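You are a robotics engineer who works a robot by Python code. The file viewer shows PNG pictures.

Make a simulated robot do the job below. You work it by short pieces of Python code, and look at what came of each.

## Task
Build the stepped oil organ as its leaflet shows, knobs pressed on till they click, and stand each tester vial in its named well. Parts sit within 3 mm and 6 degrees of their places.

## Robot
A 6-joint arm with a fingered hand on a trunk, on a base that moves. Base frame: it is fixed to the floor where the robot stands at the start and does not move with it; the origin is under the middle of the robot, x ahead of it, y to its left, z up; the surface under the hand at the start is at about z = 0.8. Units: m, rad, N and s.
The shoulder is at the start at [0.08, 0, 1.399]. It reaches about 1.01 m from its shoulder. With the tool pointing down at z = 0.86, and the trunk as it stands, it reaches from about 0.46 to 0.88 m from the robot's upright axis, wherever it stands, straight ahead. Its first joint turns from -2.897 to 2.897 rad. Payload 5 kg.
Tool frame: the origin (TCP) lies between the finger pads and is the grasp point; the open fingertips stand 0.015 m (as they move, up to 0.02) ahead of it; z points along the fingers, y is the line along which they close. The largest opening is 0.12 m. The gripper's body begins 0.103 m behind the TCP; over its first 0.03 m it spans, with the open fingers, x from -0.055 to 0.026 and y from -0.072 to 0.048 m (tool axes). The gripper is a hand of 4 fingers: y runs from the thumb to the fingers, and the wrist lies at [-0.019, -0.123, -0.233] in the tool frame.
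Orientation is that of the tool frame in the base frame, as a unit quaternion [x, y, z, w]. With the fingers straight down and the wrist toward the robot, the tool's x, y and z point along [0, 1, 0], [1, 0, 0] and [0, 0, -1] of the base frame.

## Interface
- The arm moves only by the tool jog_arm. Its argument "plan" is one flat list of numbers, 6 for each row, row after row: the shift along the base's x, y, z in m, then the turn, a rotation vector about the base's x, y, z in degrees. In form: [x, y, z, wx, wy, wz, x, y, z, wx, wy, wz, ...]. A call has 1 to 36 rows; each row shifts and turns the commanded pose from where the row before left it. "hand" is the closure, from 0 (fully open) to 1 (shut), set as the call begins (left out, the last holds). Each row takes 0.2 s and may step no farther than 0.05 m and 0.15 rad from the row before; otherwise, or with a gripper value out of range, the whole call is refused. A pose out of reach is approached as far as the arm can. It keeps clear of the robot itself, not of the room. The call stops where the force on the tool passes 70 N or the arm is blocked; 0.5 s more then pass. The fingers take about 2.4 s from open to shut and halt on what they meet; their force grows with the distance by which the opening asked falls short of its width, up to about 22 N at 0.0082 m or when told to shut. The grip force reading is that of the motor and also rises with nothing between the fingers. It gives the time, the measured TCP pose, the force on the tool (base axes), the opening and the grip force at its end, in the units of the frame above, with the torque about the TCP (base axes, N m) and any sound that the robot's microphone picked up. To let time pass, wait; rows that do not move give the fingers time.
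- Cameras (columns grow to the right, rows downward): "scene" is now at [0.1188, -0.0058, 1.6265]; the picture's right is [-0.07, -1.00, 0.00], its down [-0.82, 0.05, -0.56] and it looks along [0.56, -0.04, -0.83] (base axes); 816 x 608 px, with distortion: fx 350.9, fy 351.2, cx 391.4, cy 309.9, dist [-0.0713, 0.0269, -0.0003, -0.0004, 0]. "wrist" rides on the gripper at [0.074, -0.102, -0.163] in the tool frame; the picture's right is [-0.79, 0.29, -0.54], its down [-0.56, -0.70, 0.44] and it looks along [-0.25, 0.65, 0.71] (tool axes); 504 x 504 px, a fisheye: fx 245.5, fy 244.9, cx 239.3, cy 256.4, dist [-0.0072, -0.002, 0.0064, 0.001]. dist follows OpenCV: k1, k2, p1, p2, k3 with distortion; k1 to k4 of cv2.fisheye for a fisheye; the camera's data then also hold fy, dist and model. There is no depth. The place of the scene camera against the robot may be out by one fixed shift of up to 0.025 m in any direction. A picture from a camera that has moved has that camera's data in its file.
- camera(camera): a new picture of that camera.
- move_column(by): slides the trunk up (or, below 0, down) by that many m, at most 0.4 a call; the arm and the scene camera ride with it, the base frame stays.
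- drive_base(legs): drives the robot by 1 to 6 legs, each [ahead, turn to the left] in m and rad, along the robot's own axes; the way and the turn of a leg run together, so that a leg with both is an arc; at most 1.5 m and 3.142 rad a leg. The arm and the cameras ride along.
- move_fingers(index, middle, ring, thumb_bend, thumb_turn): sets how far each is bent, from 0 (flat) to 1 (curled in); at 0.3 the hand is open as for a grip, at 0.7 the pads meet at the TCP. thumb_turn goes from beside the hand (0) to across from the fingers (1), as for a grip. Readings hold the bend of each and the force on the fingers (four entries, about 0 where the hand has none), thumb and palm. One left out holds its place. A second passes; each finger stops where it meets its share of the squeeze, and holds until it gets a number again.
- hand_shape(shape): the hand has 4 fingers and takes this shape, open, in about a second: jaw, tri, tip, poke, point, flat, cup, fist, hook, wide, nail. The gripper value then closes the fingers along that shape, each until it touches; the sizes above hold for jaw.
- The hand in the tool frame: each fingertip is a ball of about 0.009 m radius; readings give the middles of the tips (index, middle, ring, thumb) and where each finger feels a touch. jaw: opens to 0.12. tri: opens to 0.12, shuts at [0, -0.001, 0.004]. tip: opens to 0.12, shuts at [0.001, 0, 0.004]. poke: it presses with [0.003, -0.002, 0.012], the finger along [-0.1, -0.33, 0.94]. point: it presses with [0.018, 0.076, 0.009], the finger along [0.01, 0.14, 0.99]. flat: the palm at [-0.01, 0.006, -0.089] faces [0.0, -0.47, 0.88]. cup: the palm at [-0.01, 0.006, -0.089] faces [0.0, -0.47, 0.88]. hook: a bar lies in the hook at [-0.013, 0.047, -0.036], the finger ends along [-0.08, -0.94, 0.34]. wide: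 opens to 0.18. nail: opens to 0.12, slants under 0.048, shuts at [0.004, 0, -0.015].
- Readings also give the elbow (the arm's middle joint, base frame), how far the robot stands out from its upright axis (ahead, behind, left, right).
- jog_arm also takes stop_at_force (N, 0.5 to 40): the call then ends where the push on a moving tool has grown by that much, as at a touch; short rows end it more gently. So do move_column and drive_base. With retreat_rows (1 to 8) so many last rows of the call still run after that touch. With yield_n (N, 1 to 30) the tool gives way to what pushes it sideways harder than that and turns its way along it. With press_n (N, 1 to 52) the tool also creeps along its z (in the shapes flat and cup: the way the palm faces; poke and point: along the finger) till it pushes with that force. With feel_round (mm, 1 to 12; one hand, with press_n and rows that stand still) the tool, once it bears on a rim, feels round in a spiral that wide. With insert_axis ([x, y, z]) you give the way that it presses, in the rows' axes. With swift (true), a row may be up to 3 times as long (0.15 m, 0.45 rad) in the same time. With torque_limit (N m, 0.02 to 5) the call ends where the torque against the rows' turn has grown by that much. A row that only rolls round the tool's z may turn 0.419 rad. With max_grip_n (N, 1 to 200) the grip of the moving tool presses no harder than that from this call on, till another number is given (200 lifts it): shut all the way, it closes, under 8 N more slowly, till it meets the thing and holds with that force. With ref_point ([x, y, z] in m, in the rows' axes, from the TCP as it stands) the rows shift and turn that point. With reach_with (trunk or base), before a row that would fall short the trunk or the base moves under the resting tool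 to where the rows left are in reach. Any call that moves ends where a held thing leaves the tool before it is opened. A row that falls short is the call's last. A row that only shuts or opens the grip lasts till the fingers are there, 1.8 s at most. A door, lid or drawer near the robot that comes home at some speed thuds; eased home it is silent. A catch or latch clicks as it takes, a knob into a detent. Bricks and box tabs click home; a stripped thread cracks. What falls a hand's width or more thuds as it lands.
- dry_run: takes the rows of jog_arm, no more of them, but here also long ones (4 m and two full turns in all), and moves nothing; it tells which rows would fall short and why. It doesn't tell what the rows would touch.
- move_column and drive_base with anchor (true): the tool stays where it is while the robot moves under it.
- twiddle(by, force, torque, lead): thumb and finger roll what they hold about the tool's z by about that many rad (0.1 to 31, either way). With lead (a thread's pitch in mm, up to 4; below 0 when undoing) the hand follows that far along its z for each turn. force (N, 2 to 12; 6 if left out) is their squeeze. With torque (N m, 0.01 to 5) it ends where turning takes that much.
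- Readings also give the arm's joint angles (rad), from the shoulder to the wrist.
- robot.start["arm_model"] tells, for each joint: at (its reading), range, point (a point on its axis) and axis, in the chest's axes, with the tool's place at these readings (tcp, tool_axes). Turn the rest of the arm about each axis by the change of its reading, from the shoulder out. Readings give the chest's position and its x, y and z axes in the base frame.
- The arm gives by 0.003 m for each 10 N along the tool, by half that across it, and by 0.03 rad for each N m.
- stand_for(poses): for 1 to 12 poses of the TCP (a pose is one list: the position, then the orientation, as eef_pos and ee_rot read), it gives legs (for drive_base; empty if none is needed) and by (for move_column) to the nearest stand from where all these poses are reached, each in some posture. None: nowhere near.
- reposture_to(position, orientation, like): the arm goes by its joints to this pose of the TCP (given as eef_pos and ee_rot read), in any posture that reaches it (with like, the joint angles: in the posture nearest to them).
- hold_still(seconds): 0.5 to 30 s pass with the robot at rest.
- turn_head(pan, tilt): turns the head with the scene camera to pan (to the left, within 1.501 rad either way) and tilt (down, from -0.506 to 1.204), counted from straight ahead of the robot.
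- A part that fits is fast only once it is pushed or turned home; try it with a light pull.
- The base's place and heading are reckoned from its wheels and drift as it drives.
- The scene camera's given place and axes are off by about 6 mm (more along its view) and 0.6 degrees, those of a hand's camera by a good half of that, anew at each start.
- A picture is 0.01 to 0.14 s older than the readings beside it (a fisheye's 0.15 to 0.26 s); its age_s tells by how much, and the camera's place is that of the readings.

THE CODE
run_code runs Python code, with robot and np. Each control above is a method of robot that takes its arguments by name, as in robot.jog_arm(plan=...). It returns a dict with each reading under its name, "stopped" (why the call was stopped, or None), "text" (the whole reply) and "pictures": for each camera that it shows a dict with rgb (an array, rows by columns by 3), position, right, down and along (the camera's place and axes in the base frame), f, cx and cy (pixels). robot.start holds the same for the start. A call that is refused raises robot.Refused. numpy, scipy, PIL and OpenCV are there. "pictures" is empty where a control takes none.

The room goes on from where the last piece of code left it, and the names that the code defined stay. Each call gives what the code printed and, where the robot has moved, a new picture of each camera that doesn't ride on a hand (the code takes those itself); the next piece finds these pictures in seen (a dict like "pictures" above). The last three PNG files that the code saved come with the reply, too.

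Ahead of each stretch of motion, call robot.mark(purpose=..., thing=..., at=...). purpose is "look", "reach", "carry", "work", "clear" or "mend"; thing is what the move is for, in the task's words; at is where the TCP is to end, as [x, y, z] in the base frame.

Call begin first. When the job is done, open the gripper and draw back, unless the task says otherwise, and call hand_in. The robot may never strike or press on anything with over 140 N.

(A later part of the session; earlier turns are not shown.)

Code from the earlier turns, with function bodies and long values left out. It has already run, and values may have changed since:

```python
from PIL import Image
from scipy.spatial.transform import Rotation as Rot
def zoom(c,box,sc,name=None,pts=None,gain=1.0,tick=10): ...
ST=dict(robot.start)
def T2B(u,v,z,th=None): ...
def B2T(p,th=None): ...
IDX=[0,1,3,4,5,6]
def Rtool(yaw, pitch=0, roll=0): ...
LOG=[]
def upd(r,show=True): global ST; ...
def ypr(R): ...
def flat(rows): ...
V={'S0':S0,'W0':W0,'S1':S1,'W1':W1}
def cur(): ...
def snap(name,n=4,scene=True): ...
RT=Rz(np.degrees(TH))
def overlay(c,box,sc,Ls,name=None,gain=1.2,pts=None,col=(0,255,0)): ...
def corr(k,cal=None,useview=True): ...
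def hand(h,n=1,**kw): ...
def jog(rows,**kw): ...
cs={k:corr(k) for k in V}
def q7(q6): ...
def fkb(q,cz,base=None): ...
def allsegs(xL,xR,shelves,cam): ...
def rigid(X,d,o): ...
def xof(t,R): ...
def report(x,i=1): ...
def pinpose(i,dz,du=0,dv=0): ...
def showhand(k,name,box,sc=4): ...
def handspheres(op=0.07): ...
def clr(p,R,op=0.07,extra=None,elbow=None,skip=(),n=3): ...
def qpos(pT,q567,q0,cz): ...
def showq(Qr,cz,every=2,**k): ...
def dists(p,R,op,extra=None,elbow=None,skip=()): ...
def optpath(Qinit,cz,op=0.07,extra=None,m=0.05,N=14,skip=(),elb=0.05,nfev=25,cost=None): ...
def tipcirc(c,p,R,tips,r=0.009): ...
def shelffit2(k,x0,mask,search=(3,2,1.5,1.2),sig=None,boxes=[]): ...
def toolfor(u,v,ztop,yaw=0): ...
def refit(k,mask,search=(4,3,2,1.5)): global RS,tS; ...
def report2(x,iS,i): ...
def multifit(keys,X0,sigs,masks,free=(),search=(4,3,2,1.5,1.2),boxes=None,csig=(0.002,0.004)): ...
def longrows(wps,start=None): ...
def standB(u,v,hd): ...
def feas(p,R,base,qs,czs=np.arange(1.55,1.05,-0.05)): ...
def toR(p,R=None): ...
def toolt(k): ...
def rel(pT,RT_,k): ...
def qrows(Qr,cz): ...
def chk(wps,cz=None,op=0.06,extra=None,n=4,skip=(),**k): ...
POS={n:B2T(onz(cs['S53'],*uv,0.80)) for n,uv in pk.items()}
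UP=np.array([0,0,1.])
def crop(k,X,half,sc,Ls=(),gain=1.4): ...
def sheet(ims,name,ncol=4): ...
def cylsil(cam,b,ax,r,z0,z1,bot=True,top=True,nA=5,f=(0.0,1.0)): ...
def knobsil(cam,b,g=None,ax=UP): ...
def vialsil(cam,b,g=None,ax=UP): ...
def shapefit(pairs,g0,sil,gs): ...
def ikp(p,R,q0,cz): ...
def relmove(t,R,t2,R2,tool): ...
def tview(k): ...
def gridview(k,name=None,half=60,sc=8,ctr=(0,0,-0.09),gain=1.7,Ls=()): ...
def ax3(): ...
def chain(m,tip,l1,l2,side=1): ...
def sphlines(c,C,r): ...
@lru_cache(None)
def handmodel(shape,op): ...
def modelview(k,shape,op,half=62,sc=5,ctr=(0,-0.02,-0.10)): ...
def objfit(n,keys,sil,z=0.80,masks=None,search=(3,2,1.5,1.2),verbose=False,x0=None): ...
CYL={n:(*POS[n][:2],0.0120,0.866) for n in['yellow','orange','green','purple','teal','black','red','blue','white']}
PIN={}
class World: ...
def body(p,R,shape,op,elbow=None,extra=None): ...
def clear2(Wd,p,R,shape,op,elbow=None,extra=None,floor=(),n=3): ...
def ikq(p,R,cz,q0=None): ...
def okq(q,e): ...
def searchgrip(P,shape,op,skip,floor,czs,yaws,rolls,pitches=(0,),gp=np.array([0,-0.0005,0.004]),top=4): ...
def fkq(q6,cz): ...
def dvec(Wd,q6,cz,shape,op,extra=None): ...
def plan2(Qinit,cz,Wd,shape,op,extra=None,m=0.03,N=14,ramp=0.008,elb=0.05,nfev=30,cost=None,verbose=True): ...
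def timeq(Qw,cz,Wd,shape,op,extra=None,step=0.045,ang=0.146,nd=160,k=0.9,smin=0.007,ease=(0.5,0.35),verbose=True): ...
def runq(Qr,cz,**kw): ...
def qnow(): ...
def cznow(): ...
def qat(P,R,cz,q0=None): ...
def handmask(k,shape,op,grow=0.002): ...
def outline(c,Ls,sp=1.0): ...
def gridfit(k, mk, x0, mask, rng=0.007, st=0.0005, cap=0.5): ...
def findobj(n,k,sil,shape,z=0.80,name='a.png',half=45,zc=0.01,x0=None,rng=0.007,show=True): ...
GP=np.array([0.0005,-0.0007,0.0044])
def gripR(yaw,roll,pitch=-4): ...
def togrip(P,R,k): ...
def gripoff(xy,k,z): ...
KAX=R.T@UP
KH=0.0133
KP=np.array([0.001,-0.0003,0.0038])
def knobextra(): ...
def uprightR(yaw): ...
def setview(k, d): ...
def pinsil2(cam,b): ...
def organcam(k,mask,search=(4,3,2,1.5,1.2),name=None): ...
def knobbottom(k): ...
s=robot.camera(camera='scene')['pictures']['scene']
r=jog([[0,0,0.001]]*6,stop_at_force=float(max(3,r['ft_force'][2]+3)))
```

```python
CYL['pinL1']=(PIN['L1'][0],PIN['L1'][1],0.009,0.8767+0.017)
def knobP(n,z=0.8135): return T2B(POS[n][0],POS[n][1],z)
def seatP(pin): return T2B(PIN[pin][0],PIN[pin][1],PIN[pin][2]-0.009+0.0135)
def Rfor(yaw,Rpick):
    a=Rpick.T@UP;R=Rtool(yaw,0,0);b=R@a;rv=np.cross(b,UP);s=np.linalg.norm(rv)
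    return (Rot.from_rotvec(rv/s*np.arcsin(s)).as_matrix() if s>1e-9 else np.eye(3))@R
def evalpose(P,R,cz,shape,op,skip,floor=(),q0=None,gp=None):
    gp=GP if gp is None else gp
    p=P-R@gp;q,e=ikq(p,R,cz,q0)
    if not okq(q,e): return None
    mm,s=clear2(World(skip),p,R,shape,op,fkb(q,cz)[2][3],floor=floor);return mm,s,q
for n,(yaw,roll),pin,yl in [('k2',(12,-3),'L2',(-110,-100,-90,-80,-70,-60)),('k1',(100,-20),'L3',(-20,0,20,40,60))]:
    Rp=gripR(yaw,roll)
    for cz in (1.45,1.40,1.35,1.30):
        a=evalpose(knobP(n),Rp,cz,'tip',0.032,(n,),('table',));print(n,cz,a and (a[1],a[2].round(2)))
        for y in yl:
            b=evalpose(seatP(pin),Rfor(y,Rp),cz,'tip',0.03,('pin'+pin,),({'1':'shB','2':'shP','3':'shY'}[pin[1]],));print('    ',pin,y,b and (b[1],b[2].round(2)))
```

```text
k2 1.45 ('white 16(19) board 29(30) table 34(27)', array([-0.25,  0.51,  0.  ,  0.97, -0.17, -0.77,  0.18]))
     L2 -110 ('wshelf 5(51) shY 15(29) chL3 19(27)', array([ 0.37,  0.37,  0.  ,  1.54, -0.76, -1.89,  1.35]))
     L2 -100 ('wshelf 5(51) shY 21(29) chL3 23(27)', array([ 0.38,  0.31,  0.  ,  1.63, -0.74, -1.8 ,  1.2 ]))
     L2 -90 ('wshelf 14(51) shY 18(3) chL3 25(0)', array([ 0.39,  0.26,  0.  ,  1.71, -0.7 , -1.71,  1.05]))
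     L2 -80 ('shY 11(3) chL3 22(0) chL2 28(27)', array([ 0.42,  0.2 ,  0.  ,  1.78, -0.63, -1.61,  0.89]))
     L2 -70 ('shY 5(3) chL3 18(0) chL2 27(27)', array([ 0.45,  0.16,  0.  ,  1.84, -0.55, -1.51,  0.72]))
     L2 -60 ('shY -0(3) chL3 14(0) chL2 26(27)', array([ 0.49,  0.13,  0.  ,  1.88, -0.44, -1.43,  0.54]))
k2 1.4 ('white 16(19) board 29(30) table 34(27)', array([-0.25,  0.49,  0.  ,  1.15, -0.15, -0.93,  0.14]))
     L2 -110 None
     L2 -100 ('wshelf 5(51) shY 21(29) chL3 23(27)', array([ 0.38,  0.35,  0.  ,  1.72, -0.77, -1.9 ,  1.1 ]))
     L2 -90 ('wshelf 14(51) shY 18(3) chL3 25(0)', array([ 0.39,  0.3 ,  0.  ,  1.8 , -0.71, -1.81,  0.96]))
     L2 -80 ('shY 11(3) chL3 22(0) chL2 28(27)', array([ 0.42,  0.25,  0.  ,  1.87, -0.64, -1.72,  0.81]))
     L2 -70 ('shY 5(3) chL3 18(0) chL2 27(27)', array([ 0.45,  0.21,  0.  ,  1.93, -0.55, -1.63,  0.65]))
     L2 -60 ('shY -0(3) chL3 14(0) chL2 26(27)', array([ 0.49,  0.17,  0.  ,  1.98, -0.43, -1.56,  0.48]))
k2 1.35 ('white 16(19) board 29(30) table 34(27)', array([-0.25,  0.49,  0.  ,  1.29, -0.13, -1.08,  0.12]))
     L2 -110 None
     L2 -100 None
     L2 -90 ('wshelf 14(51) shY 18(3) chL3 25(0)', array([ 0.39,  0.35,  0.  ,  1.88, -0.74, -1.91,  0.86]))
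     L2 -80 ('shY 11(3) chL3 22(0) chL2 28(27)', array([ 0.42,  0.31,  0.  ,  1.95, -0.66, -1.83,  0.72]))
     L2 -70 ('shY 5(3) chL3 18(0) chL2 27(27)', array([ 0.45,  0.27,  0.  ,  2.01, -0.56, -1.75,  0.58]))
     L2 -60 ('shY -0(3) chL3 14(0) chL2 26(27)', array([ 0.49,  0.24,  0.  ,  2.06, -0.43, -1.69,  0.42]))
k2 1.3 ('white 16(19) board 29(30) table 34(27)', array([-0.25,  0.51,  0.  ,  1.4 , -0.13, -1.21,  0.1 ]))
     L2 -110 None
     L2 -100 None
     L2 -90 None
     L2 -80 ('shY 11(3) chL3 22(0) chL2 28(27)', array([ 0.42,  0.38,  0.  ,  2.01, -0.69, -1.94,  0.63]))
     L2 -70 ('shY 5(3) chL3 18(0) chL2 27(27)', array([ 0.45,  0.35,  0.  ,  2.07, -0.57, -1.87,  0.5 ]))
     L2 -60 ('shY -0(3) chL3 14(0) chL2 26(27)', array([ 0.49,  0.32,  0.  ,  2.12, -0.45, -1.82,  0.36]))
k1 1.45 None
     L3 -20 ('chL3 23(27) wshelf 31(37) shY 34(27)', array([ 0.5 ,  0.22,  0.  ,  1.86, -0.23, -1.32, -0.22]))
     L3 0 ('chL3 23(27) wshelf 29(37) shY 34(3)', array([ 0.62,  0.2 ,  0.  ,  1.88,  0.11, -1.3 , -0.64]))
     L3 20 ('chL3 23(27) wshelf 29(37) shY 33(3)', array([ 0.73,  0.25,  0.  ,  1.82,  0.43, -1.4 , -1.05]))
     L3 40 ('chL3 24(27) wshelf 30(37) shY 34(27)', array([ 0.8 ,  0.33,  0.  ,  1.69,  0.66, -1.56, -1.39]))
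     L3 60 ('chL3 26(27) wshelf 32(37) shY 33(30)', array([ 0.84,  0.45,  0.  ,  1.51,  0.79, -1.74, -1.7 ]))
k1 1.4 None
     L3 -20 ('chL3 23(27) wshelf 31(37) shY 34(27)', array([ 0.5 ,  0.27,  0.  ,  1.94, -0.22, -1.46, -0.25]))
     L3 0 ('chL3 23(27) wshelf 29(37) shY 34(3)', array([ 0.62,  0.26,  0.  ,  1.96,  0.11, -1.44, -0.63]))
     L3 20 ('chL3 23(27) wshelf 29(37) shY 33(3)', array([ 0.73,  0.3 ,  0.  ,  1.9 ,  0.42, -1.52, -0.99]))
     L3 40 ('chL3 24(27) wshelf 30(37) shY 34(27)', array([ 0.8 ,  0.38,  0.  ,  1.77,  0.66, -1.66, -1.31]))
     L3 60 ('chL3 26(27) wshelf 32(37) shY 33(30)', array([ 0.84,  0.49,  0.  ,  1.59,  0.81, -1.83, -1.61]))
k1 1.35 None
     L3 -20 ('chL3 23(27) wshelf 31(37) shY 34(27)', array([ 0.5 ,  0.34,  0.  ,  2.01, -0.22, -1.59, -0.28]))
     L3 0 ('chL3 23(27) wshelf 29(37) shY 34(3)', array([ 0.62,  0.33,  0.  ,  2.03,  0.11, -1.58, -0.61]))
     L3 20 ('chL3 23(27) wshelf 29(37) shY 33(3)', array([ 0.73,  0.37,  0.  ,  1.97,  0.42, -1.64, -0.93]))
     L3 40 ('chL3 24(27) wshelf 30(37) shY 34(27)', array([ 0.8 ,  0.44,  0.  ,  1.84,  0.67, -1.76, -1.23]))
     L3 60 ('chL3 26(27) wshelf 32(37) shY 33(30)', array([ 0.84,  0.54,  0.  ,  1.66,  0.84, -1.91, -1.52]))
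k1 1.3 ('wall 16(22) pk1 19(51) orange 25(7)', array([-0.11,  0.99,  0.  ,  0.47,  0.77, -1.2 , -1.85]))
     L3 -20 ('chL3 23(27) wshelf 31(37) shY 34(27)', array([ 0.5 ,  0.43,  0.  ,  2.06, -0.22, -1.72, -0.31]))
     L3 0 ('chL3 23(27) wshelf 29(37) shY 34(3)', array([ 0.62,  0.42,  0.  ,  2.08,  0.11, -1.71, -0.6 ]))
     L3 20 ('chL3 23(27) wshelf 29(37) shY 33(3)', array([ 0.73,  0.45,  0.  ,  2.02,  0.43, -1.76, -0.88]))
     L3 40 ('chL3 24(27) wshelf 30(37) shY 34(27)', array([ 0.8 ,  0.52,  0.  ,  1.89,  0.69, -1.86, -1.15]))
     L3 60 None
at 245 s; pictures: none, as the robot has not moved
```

```python
def runq(Qr,cz,pre=0,**kw):
    rows=qrows(Qr,cz)
    if pre: rows=np.vstack([np.zeros((pre,6)),rows])
    parts=[rows] if len(rows)<=36 else [rows[:len(rows)//2],rows[len(rows)//2:]]
    for rws in parts:
        d=robot.dry_run(plan=flat(rws))
        if 'every row is in reach' not in d['text']: print(d['text']);return False
        upd(robot.jog_arm(plan=flat(rws),**kw))
        if ST['stopped']: return False
    p,R=cur();LOG[-1]['camtool']=(p,R)
    return True
def qshift(q,cz,dT):
    p,R,_=fkq(q,cz);q2,e=ikq(p+RT@np.array(dT,float),R,cz,q7(q))
    if e>1e-3: print('IK short',e)
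    return q2[IDX]
def showpath(Qr,cz,every=2):
    for q in Qr[::every]:
        p,R,el=fkq(q,cz);print('  ',B2T(p).round(3),ypr(R).round(0),q.round(2))
cz=cznow();cz2=1.43
Rp=gripR(12,-3);qh=qat(knobP('k2')+[0,0,0.065],Rp,cz2)
q0=qnow();q1=qshift(q0,cz,[0,0,0.025])
Wd=World(())
Qo=plan2([q1,qshift(q0,cz,[0,0.03,0.08]),qh],cz,Wd,'tip',0.033,m=0.04)
Qr=timeq(np.vstack([q0,Qo]),cz,Wd,'tip',0.033,smin=0.01);showpath(Qr,cz)
for c_ in np.linspace(cz,cz2,4):
    p,R,el=fkq(qh,c_);print(clear2(Wd,p,R,'tip',0.033,el))
```

```text
opt 2.7s 0.383
rows 20 len 0.62 pinL1 7@0%(0) shB 8@0%(0) shP 25@0%(2) chL2 27@1%(0) chL1 31@0%(27) pk1 39@67%(27) q6 -1.34 q4 1.25
   [ 0.573 -0.072  0.897] [-90.  -4.  10.] [ 0.49 -0.04  1.63 -0.62 -1.2   1.33]
   [ 0.572 -0.072  0.911] [-90.  -4.  10.] [ 0.49 -0.04  1.68 -0.61 -1.24  1.3 ]
   [ 0.565 -0.056  0.938] [-88.  -4.  10.] [ 0.46 -0.08  1.79 -0.61 -1.3   1.26]
   [0.582 0.001 0.957] [-79.  -2.  10.] [ 0.35 -0.11  1.9  -0.55 -1.34  1.18]
   [0.623 0.074 0.963] [-66.   0.  11.] [ 0.23 -0.09  1.91 -0.45 -1.33  1.06]
   [0.668 0.146 0.966] [-51.   1.  11.] [ 0.11 -0.03  1.86 -0.36 -1.29  0.92]
   [0.711 0.212 0.97 ] [-37.   1.  10.] [ 0.02  0.05  1.78 -0.29 -1.24  0.77]
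   [0.75  0.27  0.976] [-24.  -0.   9.] [-0.06  0.15  1.67 -0.24 -1.2   0.62]
   [0.789 0.328 0.985] [-11.  -2.   5.] [-0.13  0.26  1.54 -0.19 -1.14  0.45]
   [0.831 0.394 0.997] [ 4. -4.  0.] [-0.21  0.41  1.36 -0.15 -1.08  0.24]
   [0.851 0.429 1.005] [12. -4. -3.] [-0.25  0.49  1.25 -0.14 -1.03  0.13]
(np.float64(0.043971298411521434), 'wall 44(4) pk1 124(27) white 129(27)')
(np.float64(0.043971298411521434), 'wall 44(4) white 90(27) orange 95(27)')
(np.float64(0.043971298411521434), 'wall 44(4) white 53(27) orange 61(27)')
(np.float64(0.025307488580922972), 'white 25(27) orange 39(27) wall 44(4)')
at 245 s; pictures: none, as the robot has not moved
```

```python
robot.mark(purpose='clear',thing='brass knob',at=list(ST['eef_pos']))
hand(0.72,1)
if ST['gripper_width']>0.028:
    robot.mark(purpose='reach',thing='brass knob',at=list(toR(knobP('k2')).round(3)))
    if runq(Qr,cz):
        upd(robot.move_column(by=round(cz2-cznow(),3)))
        p,R=cur();LOG[-1]['camtool']=(p,R)
        snap('74');cs['W74']=corr('W74')
        xy=findobj('k2','W74',knobsil,'tip',rng=0.009)
        gripoff(xy,'W74',0.8135)
        Image.fromarray(V['W74']['rgb']).resize((1008,1008),Image.BICUBIC).save('b.png')
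```

```text
t 246.6 stop None | T [ 0.5723 -0.0704  0.899 ] ypr [-89.4  -3.8  10. ] F [0.3, -0.4, -0.1] Tq [0.0, 0.01, 0.0] w 0.0327 g 0.1 cz 1.5533 q [0.489, -0.037, 0.0, 1.637, -0.623, -1.203, 1.33]
    {'mean force': [0.18, 0.46, -0.8], "joints allow a turn about the tool's z of": [1.92, -3.84]}
   now [ 0.571  -0.0694  0.8989] [-89.46  -3.8    9.9 ] ff [0.0, 0.0, 0.1, 0.0, 0.1, 0.0] tips [[0.0014, 0.0257, 0.0048], [-0.012, -0.0038, -0.0575], [-0.0334, -0.0092, -0.0667], [0.0005, -0.0271, 0.0039]] bend [0.58, 0.94, 0.95, 0.59, 1.0]
t 251.2 stop None | T [0.8446 0.4325 1.0068] ypr [12.3 -4.  -3. ] F [0.1, 0.0, -0.6] Tq [-0.04, -0.04, 0.03] w 0.0327 g 0.0 cz 1.5533 q [-0.248, 0.48, 0.0, 1.265, -0.134, -1.04, 0.122]
    {"joints allow a turn about the tool's z of": [1.396, -1.396]}
t 253.2 stop None | T [0.8445 0.4334 0.8835] ypr [12.3 -4.2 -3. ] F [0.5, -0.8, -0.4] Tq [-0.03, 0.01, -0.01] w 0.0327 g 0.0 cz 1.4291 q [-0.248, 0.482, 0.0, 1.267, -0.133, -1.04, 0.122]
k2 [0.853  0.4307] grid [0.8532 0.431 ] score 0.36 vis 1.00 was [0.8507 0.429 ] tool [0.8521 0.4293 0.8839]
offset table mm [  1.3   1.1 -65.9] tool [ 4.2 -3.1 65.7] eef z 0.8835
at 253 s; pictures: scene, a.png, b.png
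```

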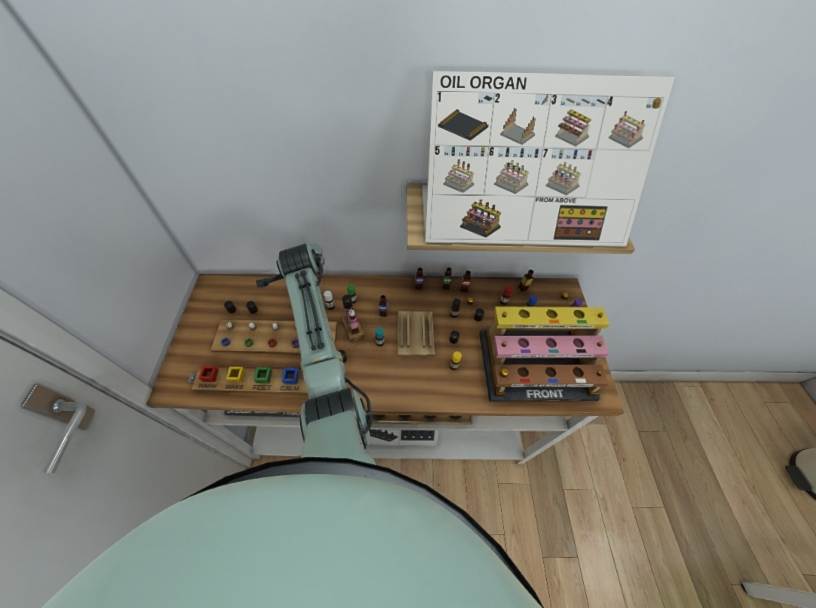

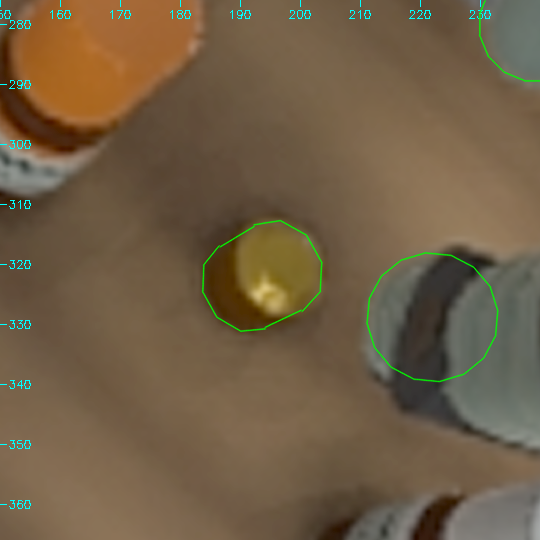

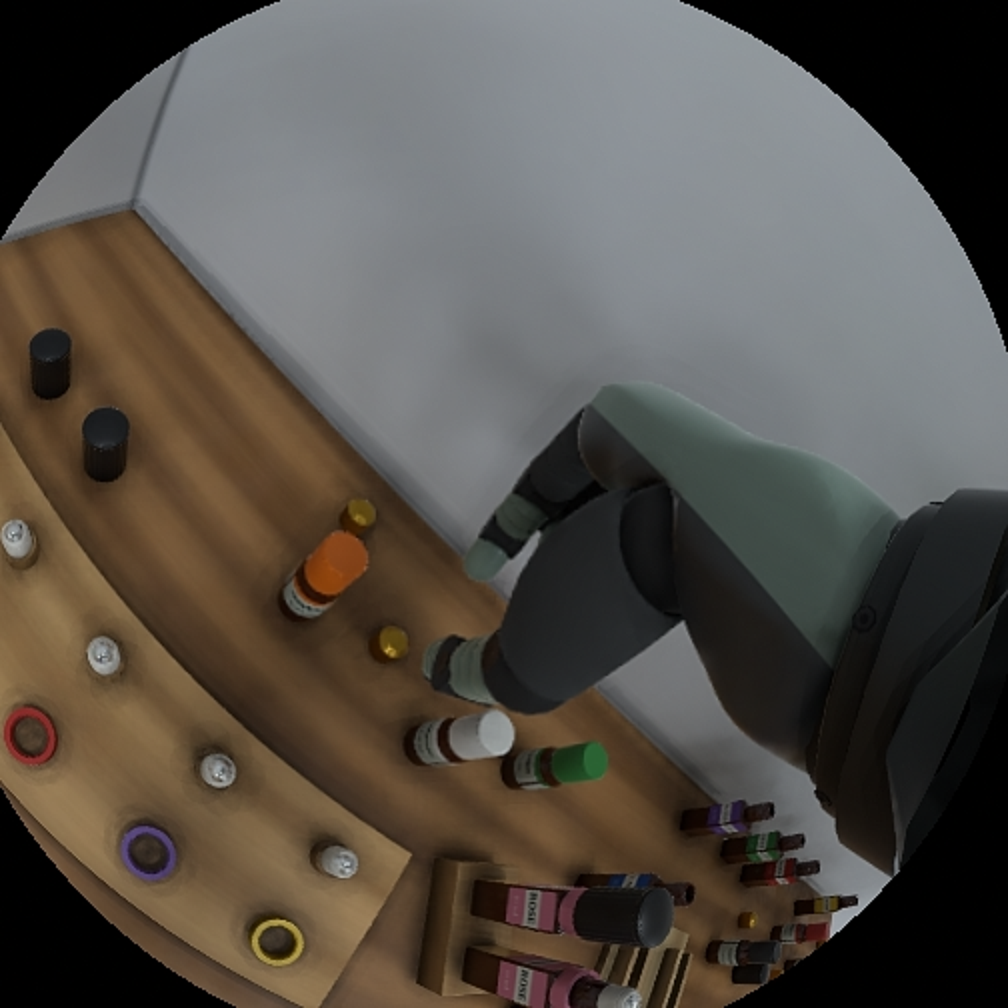

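```python
for n,sil,zc in (('k1',knobsil,0.01),('orange',vialsil,0.03),('white',vialsil,0.03),('green',vialsil,0.03)):
    findobj(n,'W74',sil,'tip',zc=zc,rng=0.005,show=False)
d=np.array([0.0013,0.0011,0.8182-ST['eef_pos'][2]])
robot.mark(purpose='reach',thing='brass knob',at=list(toR(knobP('k2')).round(3)))
jog([d*[0.5,0.5,0]+[0,0,-0.012],d*[0.5,0.5,0]+[0,0,-0.022],[0,0,-0.016],[0,0,-0.007]])
if not ST['stopped']:
    dz=0.8182-ST['eef_pos'][2];jog([[0,0,dz/3]]*3,stop_at_force=2)
snap('75');cs['W75']=corr('W75')
xy=findobj('k2','W75',knobsil,'tip',x0=xy,rng=0.005);gripoff(xy,'W75',0.8135)
```

```text
k1 [0.9025 0.4929] grid [0.9027 0.493 ] score 0.34 vis 1.00 was [0.9007 0.4905] tool [0.8521 0.4293 0.8839]
orange [0.8378 0.4825] grid [0.8382 0.4827] score 0.36 vis 1.00 was [0.8362 0.4802] tool [0.8521 0.4293 0.8839]
white [0.822  0.3793] grid [0.8224 0.3799] score 0.37 vis 0.88 was [0.8204 0.3794] tool [0.8521 0.4293 0.8839]
green [0.8463 0.3153] grid [0.8468 0.316 ] score 0.36 vis 1.00 was [0.8458 0.3135] tool [0.8521 0.4293 0.8839]
t 254.4 stop None | T [0.8477 0.4357 0.8262] ypr [12.3 -4.2 -3. ] F [0.1, -0.1, 0.3] Tq [-0.01, -0.01, -0.01] w 0.0327 g 0.1 cz 1.4291 q [-0.251, 0.49, 0.0, 1.082, -0.152, -0.867, 0.157]
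    {"joints allow a turn about the tool's z of": [1.047, -1.047]}
   now [0.8458 0.4352 0.8273] [12.29 -4.15 -2.86] moved [  0.5   1.  -56.5] F_T [ 0.1 -0.1  0.3] ff [0.0, 0.0, 0.0, 0.0, 0.0, 0.0]
t 255.3 stop None | T [0.8463 0.4356 0.8183] ypr [12.3 -4.2 -3. ] F [-0.2, 0.4, 0.7] Tq [-0.03, 0.0, -0.03] w 0.0327 g 0.1 cz 1.4291 q [-0.251, 0.494, 0.0, 1.052, -0.157, -0.841, 0.162]
    {"joints allow a turn about the tool's z of": [1.047, -1.047]}
   now [0.8457 0.4358 0.8183] [12.27 -4.04 -2.92] moved [-0.1  0.6 -9. ] F_T [-0.3  0.4  0.7] ff [0.1, 0.0, 0.0, 0.0, 0.1, 0.0]
k2 [0.8511 0.4306] grid [0.851  0.4307] score 0.34 vis 0.85 was [0.853  0.4307] tool [0.8525 0.431  0.8184]
offset table mm [-1.  -0.6 -0.4] tool [-0.3 -1.2  0.3] eef z 0.8183
at 255 s; pictures: scene, a.png
```

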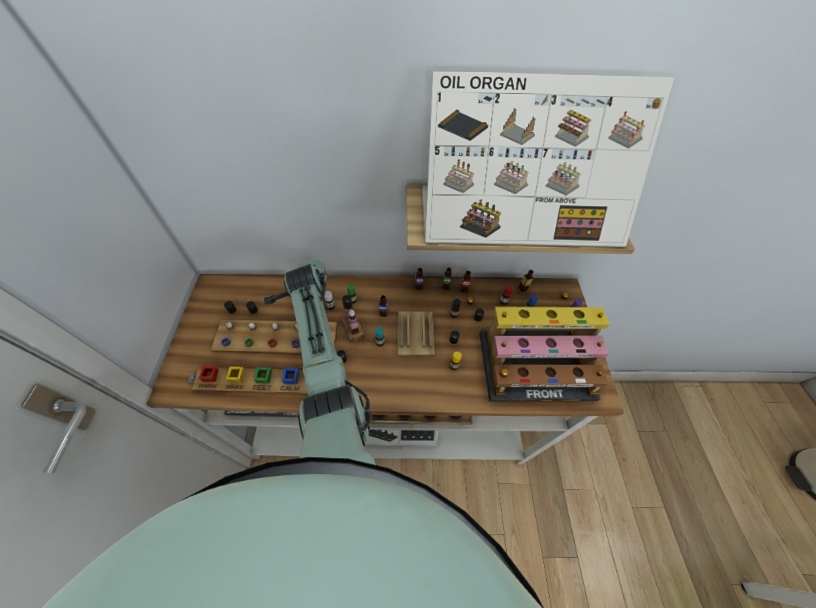

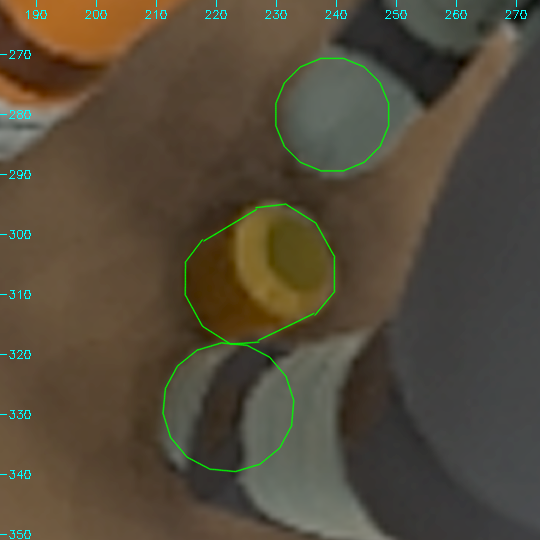

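```python
jog([[-0.0008,-0.0004,-0.0003],[0,0,-0.0004],[0,0,0],[0,0,0]],hand=1.0,max_grip_n=12)
snap('76',scene=False);cs['W76']=corr('W76')
print(ST['touch'],ST['fingertips'])
def setheld(k,z0=0.80):
    global KP,KAX,KH
    p,R=toolt(k);t=V[k]['st']['touch'];KP=(np.array(t[0])+np.array(t[3]))/2 if t[0] is not None and t[3] is not None else GP.copy()
    KAX=R.T@UP;KH=(p+R@KP)[2]-z0;print('KP',KP,'KAX',KAX,'KH',KH,'at',B2T(p+R@KP))
setheld('W76')
p,R=toolt('W76');b=p+R@(KP-KAX*KH)
Image.fromarray(crop('W76',b+[0,0,0.01],35,9,knobsil(cs['W76']['position'],b),gain=1.5)).save('a.png')
```

```text
t 257.2 stop None | T [0.8448 0.4361 0.8168] ypr [12.3 -4.2 -3. ] F [-0.6, 1.2, 0.2] Tq [0.01, 0.0, -0.01] w 0.011 g 11.6 cz 1.4291 q [-0.25, 0.49, 0.0, 1.058, -0.155, -0.845, 0.161]
    {'mean force': [-0.19, 0.16, 0.32], 'touch': [[0.0009, 0.009, 0.0052], None, None, [-0.0009, -0.007, 0.0037]], "joints allow a turn about the tool's z of": [1.047, -1.047]}
   now [0.845  0.4344 0.8189] [12.3  -4.12 -2.96] moved [-0.7 -1.4  0.6] F_T [-0.2  0.1  0.3] ff [11.7, 0.0, 0.1, 0.0, 11.7, 0.0]
[[0.0009, 0.009, 0.0052], None, None, [-0.0009, -0.007, 0.0037]] [[0.0014, 0.0159, 0.0043], [-0.0108, -0.004, -0.0655], [-0.0329, -0.0066, -0.0736], [-0.0015, -0.014, 0.004]]
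KP [0.     0.001  0.0044] KAX [-0.0516  0.0718 -0.9961] KH 0.014611202220874642 at [0.8532 0.4296 0.8146]
at 257 s; pictures: scene, a.png
```

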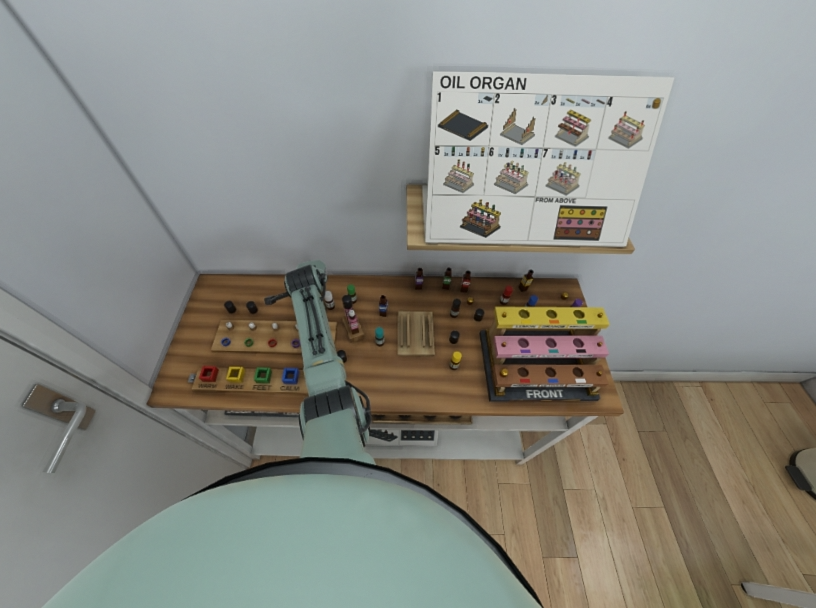

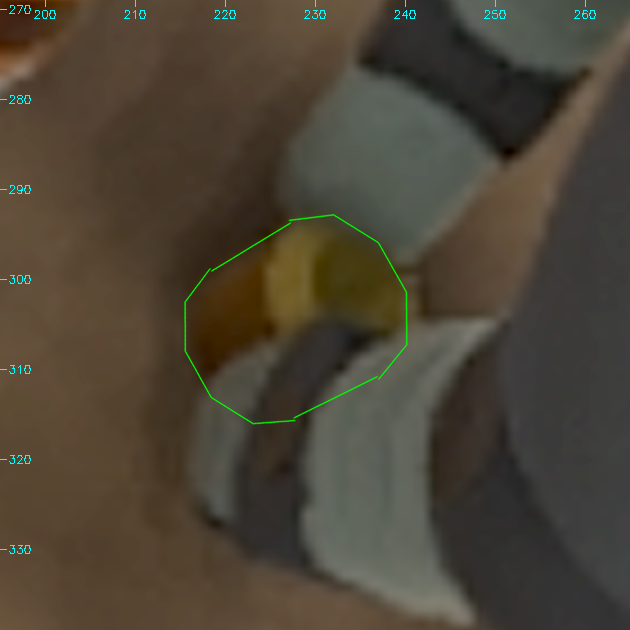

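```python
r=robot.camera(camera='wrist');print([k for k in r.keys()]);print(r['text'][:700])
print(ST['bend'],V['W72']['st']['bend'])
ks=[k for k in V if k[0]=='W' and k[1:].isdigit() and int(k[1:])>=68];print(ks)
for k in ks: print(k,V[k]['st']['gripper_width'],V[k]['st']['bend'],V[k]['st']['fingertips'][::3],V[k]['st'].get('touch'),V[k]['st']['eef_pos'])
sheet([zoom(V[k],(205,275,260,330),9,gain=1.6) for k in ks if V[k]['st']['gripper_width']<0.02],'a.png',3)
```

```text
['stopped', 'text', 'taken', 'pictures']
taken
[0.65, 0.99, 1.0, 0.67, 1.0] [0.66, 1.0, 1.0, 0.65, 1.0]
['W68', 'W69', 'W70', 'W71', 'W72', 'W73', 'W74', 'W75', 'W76']
W68 0.0308 [0.59, 0.93, 0.95, 0.6, 1.0] [[0.0005, 0.024, 0.0058], [0.0006, -0.0255, 0.0033]] None [0.6713, 0.1123, 0.846]
W69 0.0314 [0.59, 0.93, 0.95, 0.6, 1.0] [[0.0005, 0.024, 0.0058], [0.0006, -0.0255, 0.0033]] [None, None, None, [-0.0084, -0.0269, 0.0134]] [0.6748, 0.1186, 0.8161]
W70 0.0152 [0.66, 1.0, 1.0, 0.65, 1.0] [[0.0022, 0.0159, 0.0041], [0.0001, -0.0169, 0.0031]] [[0.0004, 0.0094, 0.0044], None, None, [0.0014, -0.0087, 0.0035]] [0.6733, 0.1162, 0.8175]
W71 0.0145 [0.66, 1.0, 1.0, 0.65, 1.0] [[0.0025, 0.0152, 0.005], [-0.0002, -0.0157, 0.0021]] [[0.0003, 0.0091, 0.0033], None, None, [0.0021, -0.0084, 0.0035]] [0.532, -0.1688, 0.9106]
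W72 0.0145 [0.66, 1.0, 1.0, 0.65, 1.0] [[0.0025, 0.0152, 0.005], [-0.0002, -0.0157, 0.0021]] [[0.0022, 0.0094, 0.0043], None, None, [0.0011, -0.0084, 0.0035]] [0.552, -0.1712, 0.9056]
W73 0.0145 [0.66, 1.0, 1.0, 0.65, 1.0] [[0.0025, 0.0147, 0.005], [-0.0001, -0.0149, 0.0029]] [[0.0015, 0.0086, 0.0044], None, None, [0.0022, -0.0077, 0.0036]] [0.552, -0.1698, 0.8953]
W74 0.0327 [0.58, 0.93, 0.95, 0.59, 1.0] [[0.0014, 0.0257, 0.0048], [0.0005, -0.0271, 0.0039]] None [0.9089, 0.2738, 0.8835]
W75 0.0327 [0.58, 0.93, 0.95, 0.59, 1.0] [[0.0014, 0.0257, 0.0048], [0.0005, -0.0271, 0.0039]] None [0.911, 0.2757, 0.8183]
W76 0.011 [0.65, 0.99, 1.0, 0.67, 1.0] [[0.0014, 0.0159, 0.0043], [-0.0015, -0.014, 0.004]] [[0.0009, 0.009, 0.0052], None, None, [-0.0009, -0.007, 0.0037]] [0.9096, 0.2764, 0.8168]
at 257 s; pictures: a.png
```

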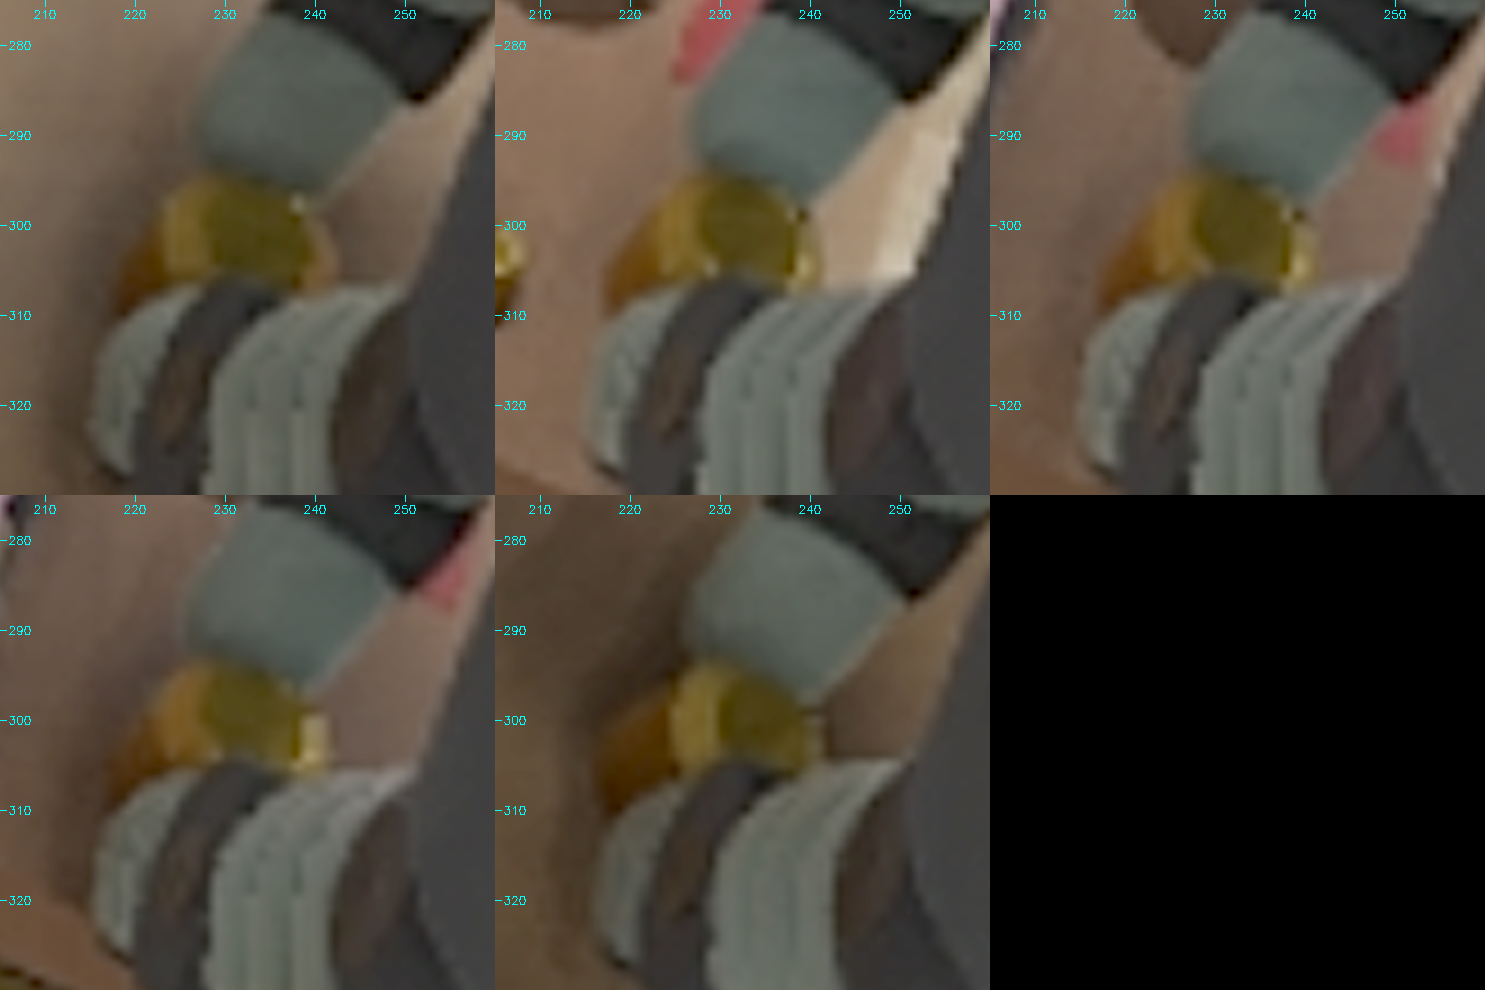

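```python
KH=0.0135;CYL.pop('k2',None)
for n,xy_ in (('k1',(0.9015,0.4920)),('orange',(0.8370,0.4815)),('white',(0.8212,0.3793)),('green',(0.8460,0.3145))):
    POS[n][:2]=xy_;CYL[n]=(xy_[0],xy_[1])+tuple(CYL[n][2:])
cz=cznow()
def hoverq(pin,yaw,cz,h=0.006,q0=None):
    R=uprightR(yaw);P=T2B(*(PIN[pin]+[0,0,h]));p=P-R@(KP-KAX*KH);q,e=ikq(p,R,cz,None if q0 is None else q7(q0))
    if e>1e-3: print('short',e)
    return q[IDX],p
qh,ph=hoverq('L2',-87,cz)
q0=qnow();q1=qshift(q0,cz,[0,0,0.012]);q2=qshift(q0,cz,[0,0,0.03]);Wd=World(('pinL2',));ex=knobextra()
qm=qat(T2B(0.66,0.18,0.975),uprightR(-50),cz)
Qo=plan2([q2,qshift(q0,cz,[-0.01,0,0.10]),qm,qshift(qh,cz,[-0.01,0.03,0.02]),qh],cz,Wd,'tip',0.015,ex,m=0.035)
Qr=timeq(np.vstack([q1,Qo]),cz,Wd,'tip',0.015,ex,smin=0.01);showpath(Qr,cz)
```

```text
opt 1.1s 0.473
rows 23 len 0.66 table 9@0%(62) wshelf 12@100%(51) shP 13@100%(62) shY 19@100%(2) chL3 19@100%(62) white 20@0%(20) q6 -1.81 q4 1.1
   [0.849 0.429 0.829] [12. -4. -3.] [-0.25  0.49  1.1  -0.15 -0.88  0.15]
   [0.849 0.429 0.851] [12. -4. -3.] [-0.25  0.48  1.17 -0.14 -0.95  0.14]
   [0.848 0.427 0.897] [ 7. -6. -1.] [-0.26  0.46  1.32 -0.18 -1.06  0.24]
   [0.827 0.379 0.95 ] [-5. -6.  0.] [-0.23  0.4   1.58 -0.27 -1.27  0.38]
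   [0.796 0.319 0.976] [-16.  -6.   1.] [-0.19  0.34  1.76 -0.36 -1.42  0.49]
   [0.765 0.269 0.978] [-26.  -5.   1.] [-0.14  0.28  1.86 -0.42 -1.52  0.56]
   [0.729 0.215 0.972] [-36.  -4.  -0.] [-0.09  0.22  1.93 -0.49 -1.61  0.64]
   [0.699 0.165 0.969] [-46.  -3.  -1.] [-0.02  0.19  1.98 -0.54 -1.68  0.7 ]
   [0.665 0.098 0.97 ] [-60.  -3.  -2.] [ 0.08  0.17  2.02 -0.61 -1.76  0.77]
   [0.633 0.021 0.972] [-75.  -4.  -2.] [ 0.22  0.18  2.   -0.68 -1.81  0.85]
   [ 0.623 -0.041  0.964] [-85.  -4.  -2.] [ 0.34  0.22  1.91 -0.7  -1.8   0.91]
   [ 0.632 -0.068  0.952] [-87.  -4.  -3.] [ 0.39  0.26  1.81 -0.7  -1.76  0.94]
at 257 s; pictures: none, as the robot has not moved
```

```python
qh,ph=hoverq('L2',-85,cz)
Qo=plan2(np.vstack([Qo[:-1],qh]),cz,Wd,'tip',0.015,ex,m=0.035)
Qr=timeq(np.vstack([q1,Qo]),cz,Wd,'tip',0.015,ex,smin=0.01)
robot.mark(purpose='carry',thing='brass knob',at=list(toR(ph-[0,0,0.015]).round(3)))
jog([[0,0,0.004],[0,0,0.008]])
def measpin(pin,k,shape='tip',name='a.png'):
    cs[k]=corr(k);m=handmask(k,shape,round(V[k]['st']['gripper_width'],3));m[288:325,212:246]=True
    A=organcam(k,m);kb=knobbottom(k);d=PIN[pin]-kb;print('pin - knob bottom mm',(d*1000).round(1),'eef z',V[k]['st']['eef_pos'][2])
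    p,R=toolt(k)
    Ls=list(A)+knobsil(cs[k]['position'],T2B(*kb),ax=R@KAX)
    for n_ in PIN: Ls+=pinsil2(cs[k]['position'],T2B(*(PIN[n_]-[0,0,0.009])))
    Image.fromarray(crop(k,T2B(*kb),110,5,Ls,gain=1.4)).save(name);return d
if not ST['stopped'] and ST['gripper_width']>0.009 and ST['finger forces'][0]>6:
    if runq(Qr,cz):
        snap('77');d=measpin('L2','W77');print(ST['touch'],ST['finger forces'])
```

```text
opt 1.4s 0.474
rows 23 len 0.66 table 9@0%(62) shP 13@100%(62) wshelf 16@100%(51) shY 18@100%(2) chL3 19@100%(62) white 20@0%(20) q6 -1.78 q4 1.1
t 258.0 stop None | T [0.8447 0.4347 0.8296] ypr [12.3 -4.2 -3. ] F [-0.4, -0.1, 0.0] Tq [-0.02, 0.01, 0.04] w 0.011 g 11.8 cz 1.4291 q [-0.25, 0.483, 0.0, 1.101, -0.15, -0.881, 0.154]
    {'touch': [[0.0004, 0.0096, 0.0047], None, None, [-0.0002, -0.0079, 0.0037]], "joints allow a turn about the tool's z of": [1.047, -1.047]}
   now [0.8425 0.4334 0.8289] [12.39 -4.   -2.92] moved [-2.5 -1.  10. ] F_T [-0.4 -0.2  0. ] ff [11.7, 0.0, 0.0, 0.1, 11.8, 0.0]
t 262.9 stop None | T [ 0.6331 -0.0673  0.9498] ypr [-84.3  -4.   -3.3] F [-0.7, 0.3, -0.2] Tq [-0.01, 0.02, -0.02] w 0.011 g 11.8 cz 1.4291 q [0.398, 0.258, 0.0, 1.812, -0.679, -1.735, 0.908]
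    {'touch': [[0.0007, 0.0083, 0.0048], None, None, [-0.0011, -0.0086, 0.0047]], "joints allow a turn about the tool's z of": [0.524, -2.443]}
edgefit n 528 med 0.3 inl 0.82
W77 cam shift [ 2.8 -2.4  0.5] [ 0.2  -0.06 -0.07]
pin - knob bottom mm [ 1.1 -0.  -6.8] eef z 0.9498
[[0.0007, 0.0083, 0.0048], None, None, [-0.0011, -0.0086, 0.0047]] [11.4, 0.1, 0.0, 0.0, 11.5, 0.0]
at 263 s; pictures: scene, a.png
```

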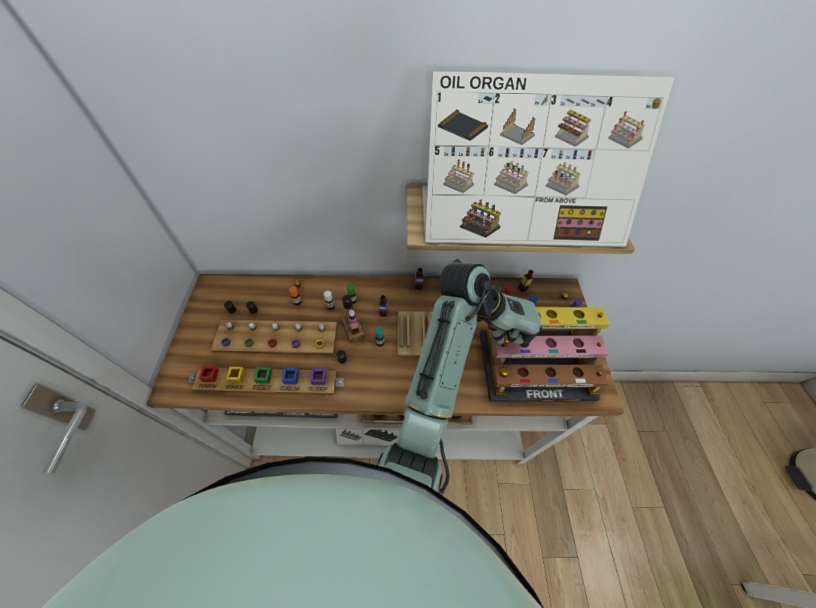

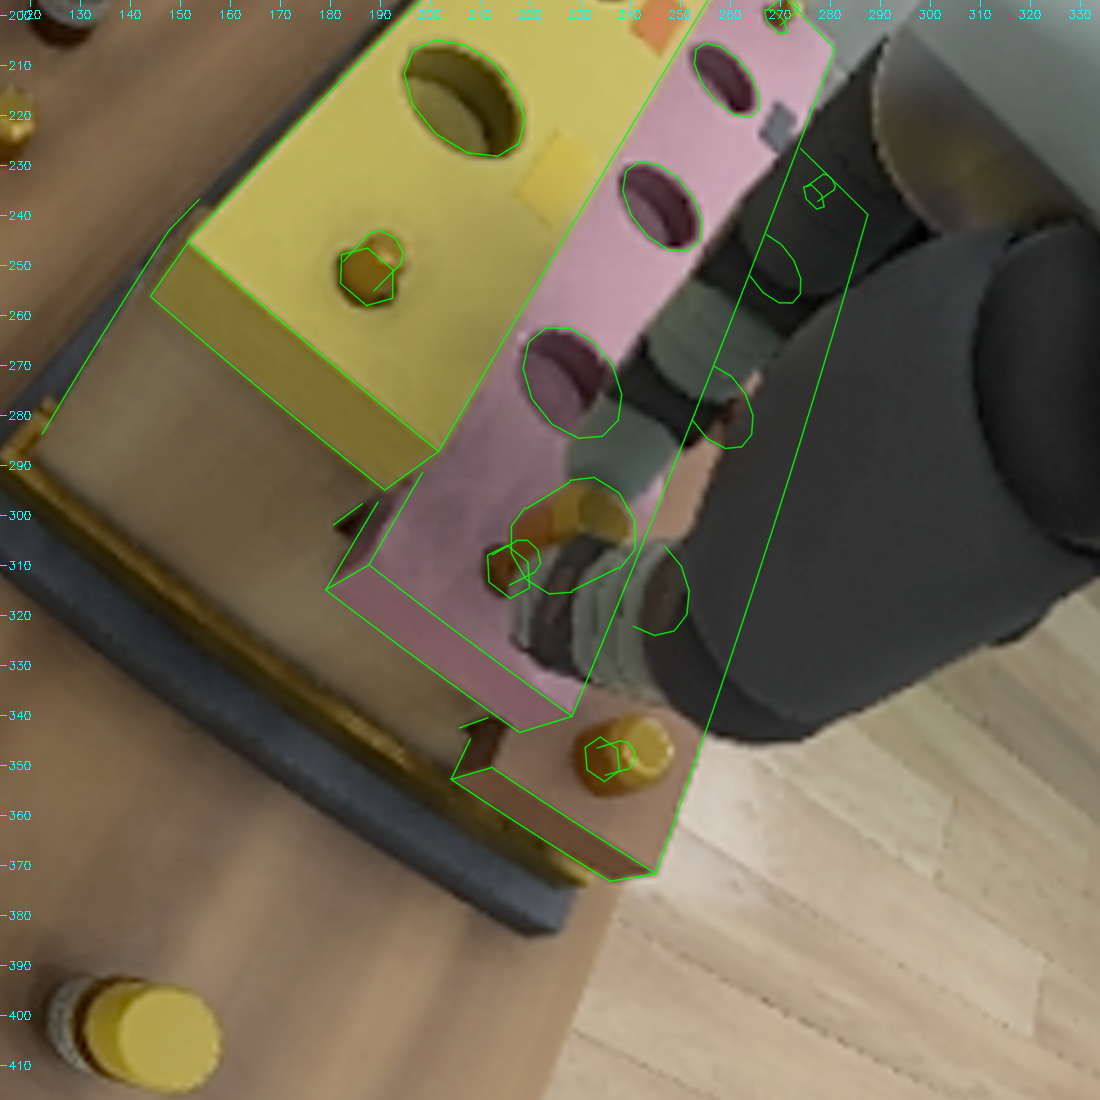

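```python
KP=np.array([0,0.0003,0.0045]);d=PIN['L2']-knobbottom('W77');print(d)
robot.mark(purpose='work',thing='brass knob',at=list((np.array(ST['eef_pos'])+[0,0,-0.017]).round(3)))
r=jog([[d[0],d[1],-0.002]]+[[0,0,-0.003]]*4+[[0,0,-0.002]]*3,stop_at_force=7,max_grip_n=20)
```

```text
[ 0.0012 -0.0007 -0.0067]
t 264.4 stop stopped in row 5: the force on the tool changed by as much as was asked; the commanded pose now lies on the row's line, as far along as the tool got | T [ 0.6345 -0.0684  0.9455] ypr [-84.2  -4.   -3.1] F [0.3, 0.4, 2.2] Tq [0.06, 0.0, 0.02] w 0.01 g 20.0 cz 1.429 q [0.4, 0.257, 0.0, 1.798, -0.677, -1.719, 0.915]
    {'touch': [[0.0021, 0.0089, 0.0047], None, None, [-0.001, -0.0081, 0.0034]], "joints allow a turn about the tool's z of": [0.524, -2.443], 'stopped in row 5': "the force on the tool changed by as much as was asked; the commanded pose now lies on the row's line, as far along as the tool got"}
   now [ 0.6337 -0.0692  0.946 ] [-84.47  -4.25  -3.15] moved [ 0.4 -1.9 -4.6] F_T [0.2 0.4 2.2] ff [20.1, 0.1, 0.0, 0.1, 20.1, 0.0]
at 264 s; pictures: scene
```

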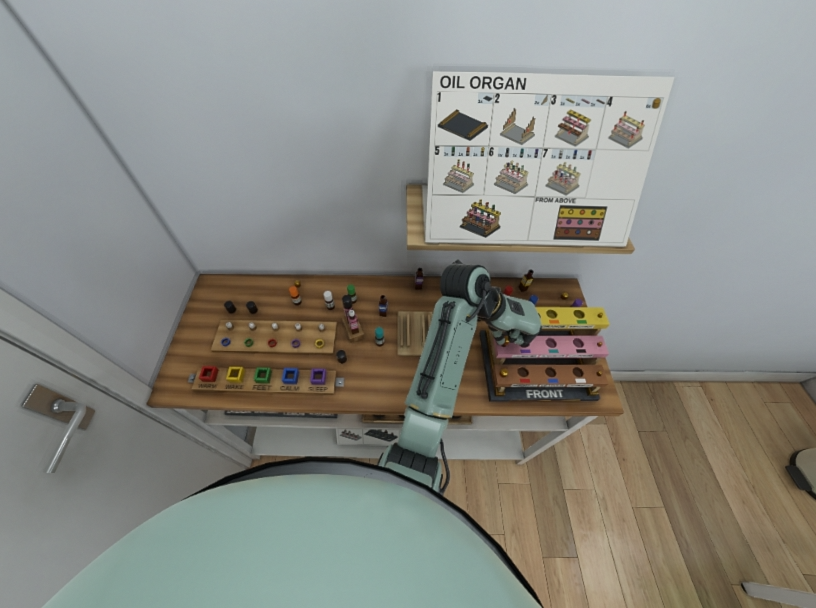

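```python
snap('78',scene=False);d=measpin('L2','W78',name='b.png')
def knobview(k,pin,sc=14):
    kb=knobbottom(k);p,R=toolt(k)
    Ls=knobsil(cs[k]['position'],T2B(*kb),ax=R@KAX)+pinsil2(cs[k]['position'],T2B(*(PIN[pin]-[0,0,0.009])))
    return [zoom(V[k],(205,283,247,325),sc,gain=1.7),overlay(cs[k],(205,283,247,325),sc,Ls,gain=1.7)]
sheet(knobview('W77','L2')+knobview('W78','L2'),'a.png',2)
```

```text
edgefit n 517 med 0.27 inl 0.84
W78 cam shift [-0.3 -1.1  1.3] [ 0.04  0.05 -0.11]
pin - knob bottom mm [-2.6  2.  -0.8] eef z 0.9455
at 264 s; pictures: b.png, a.png
```

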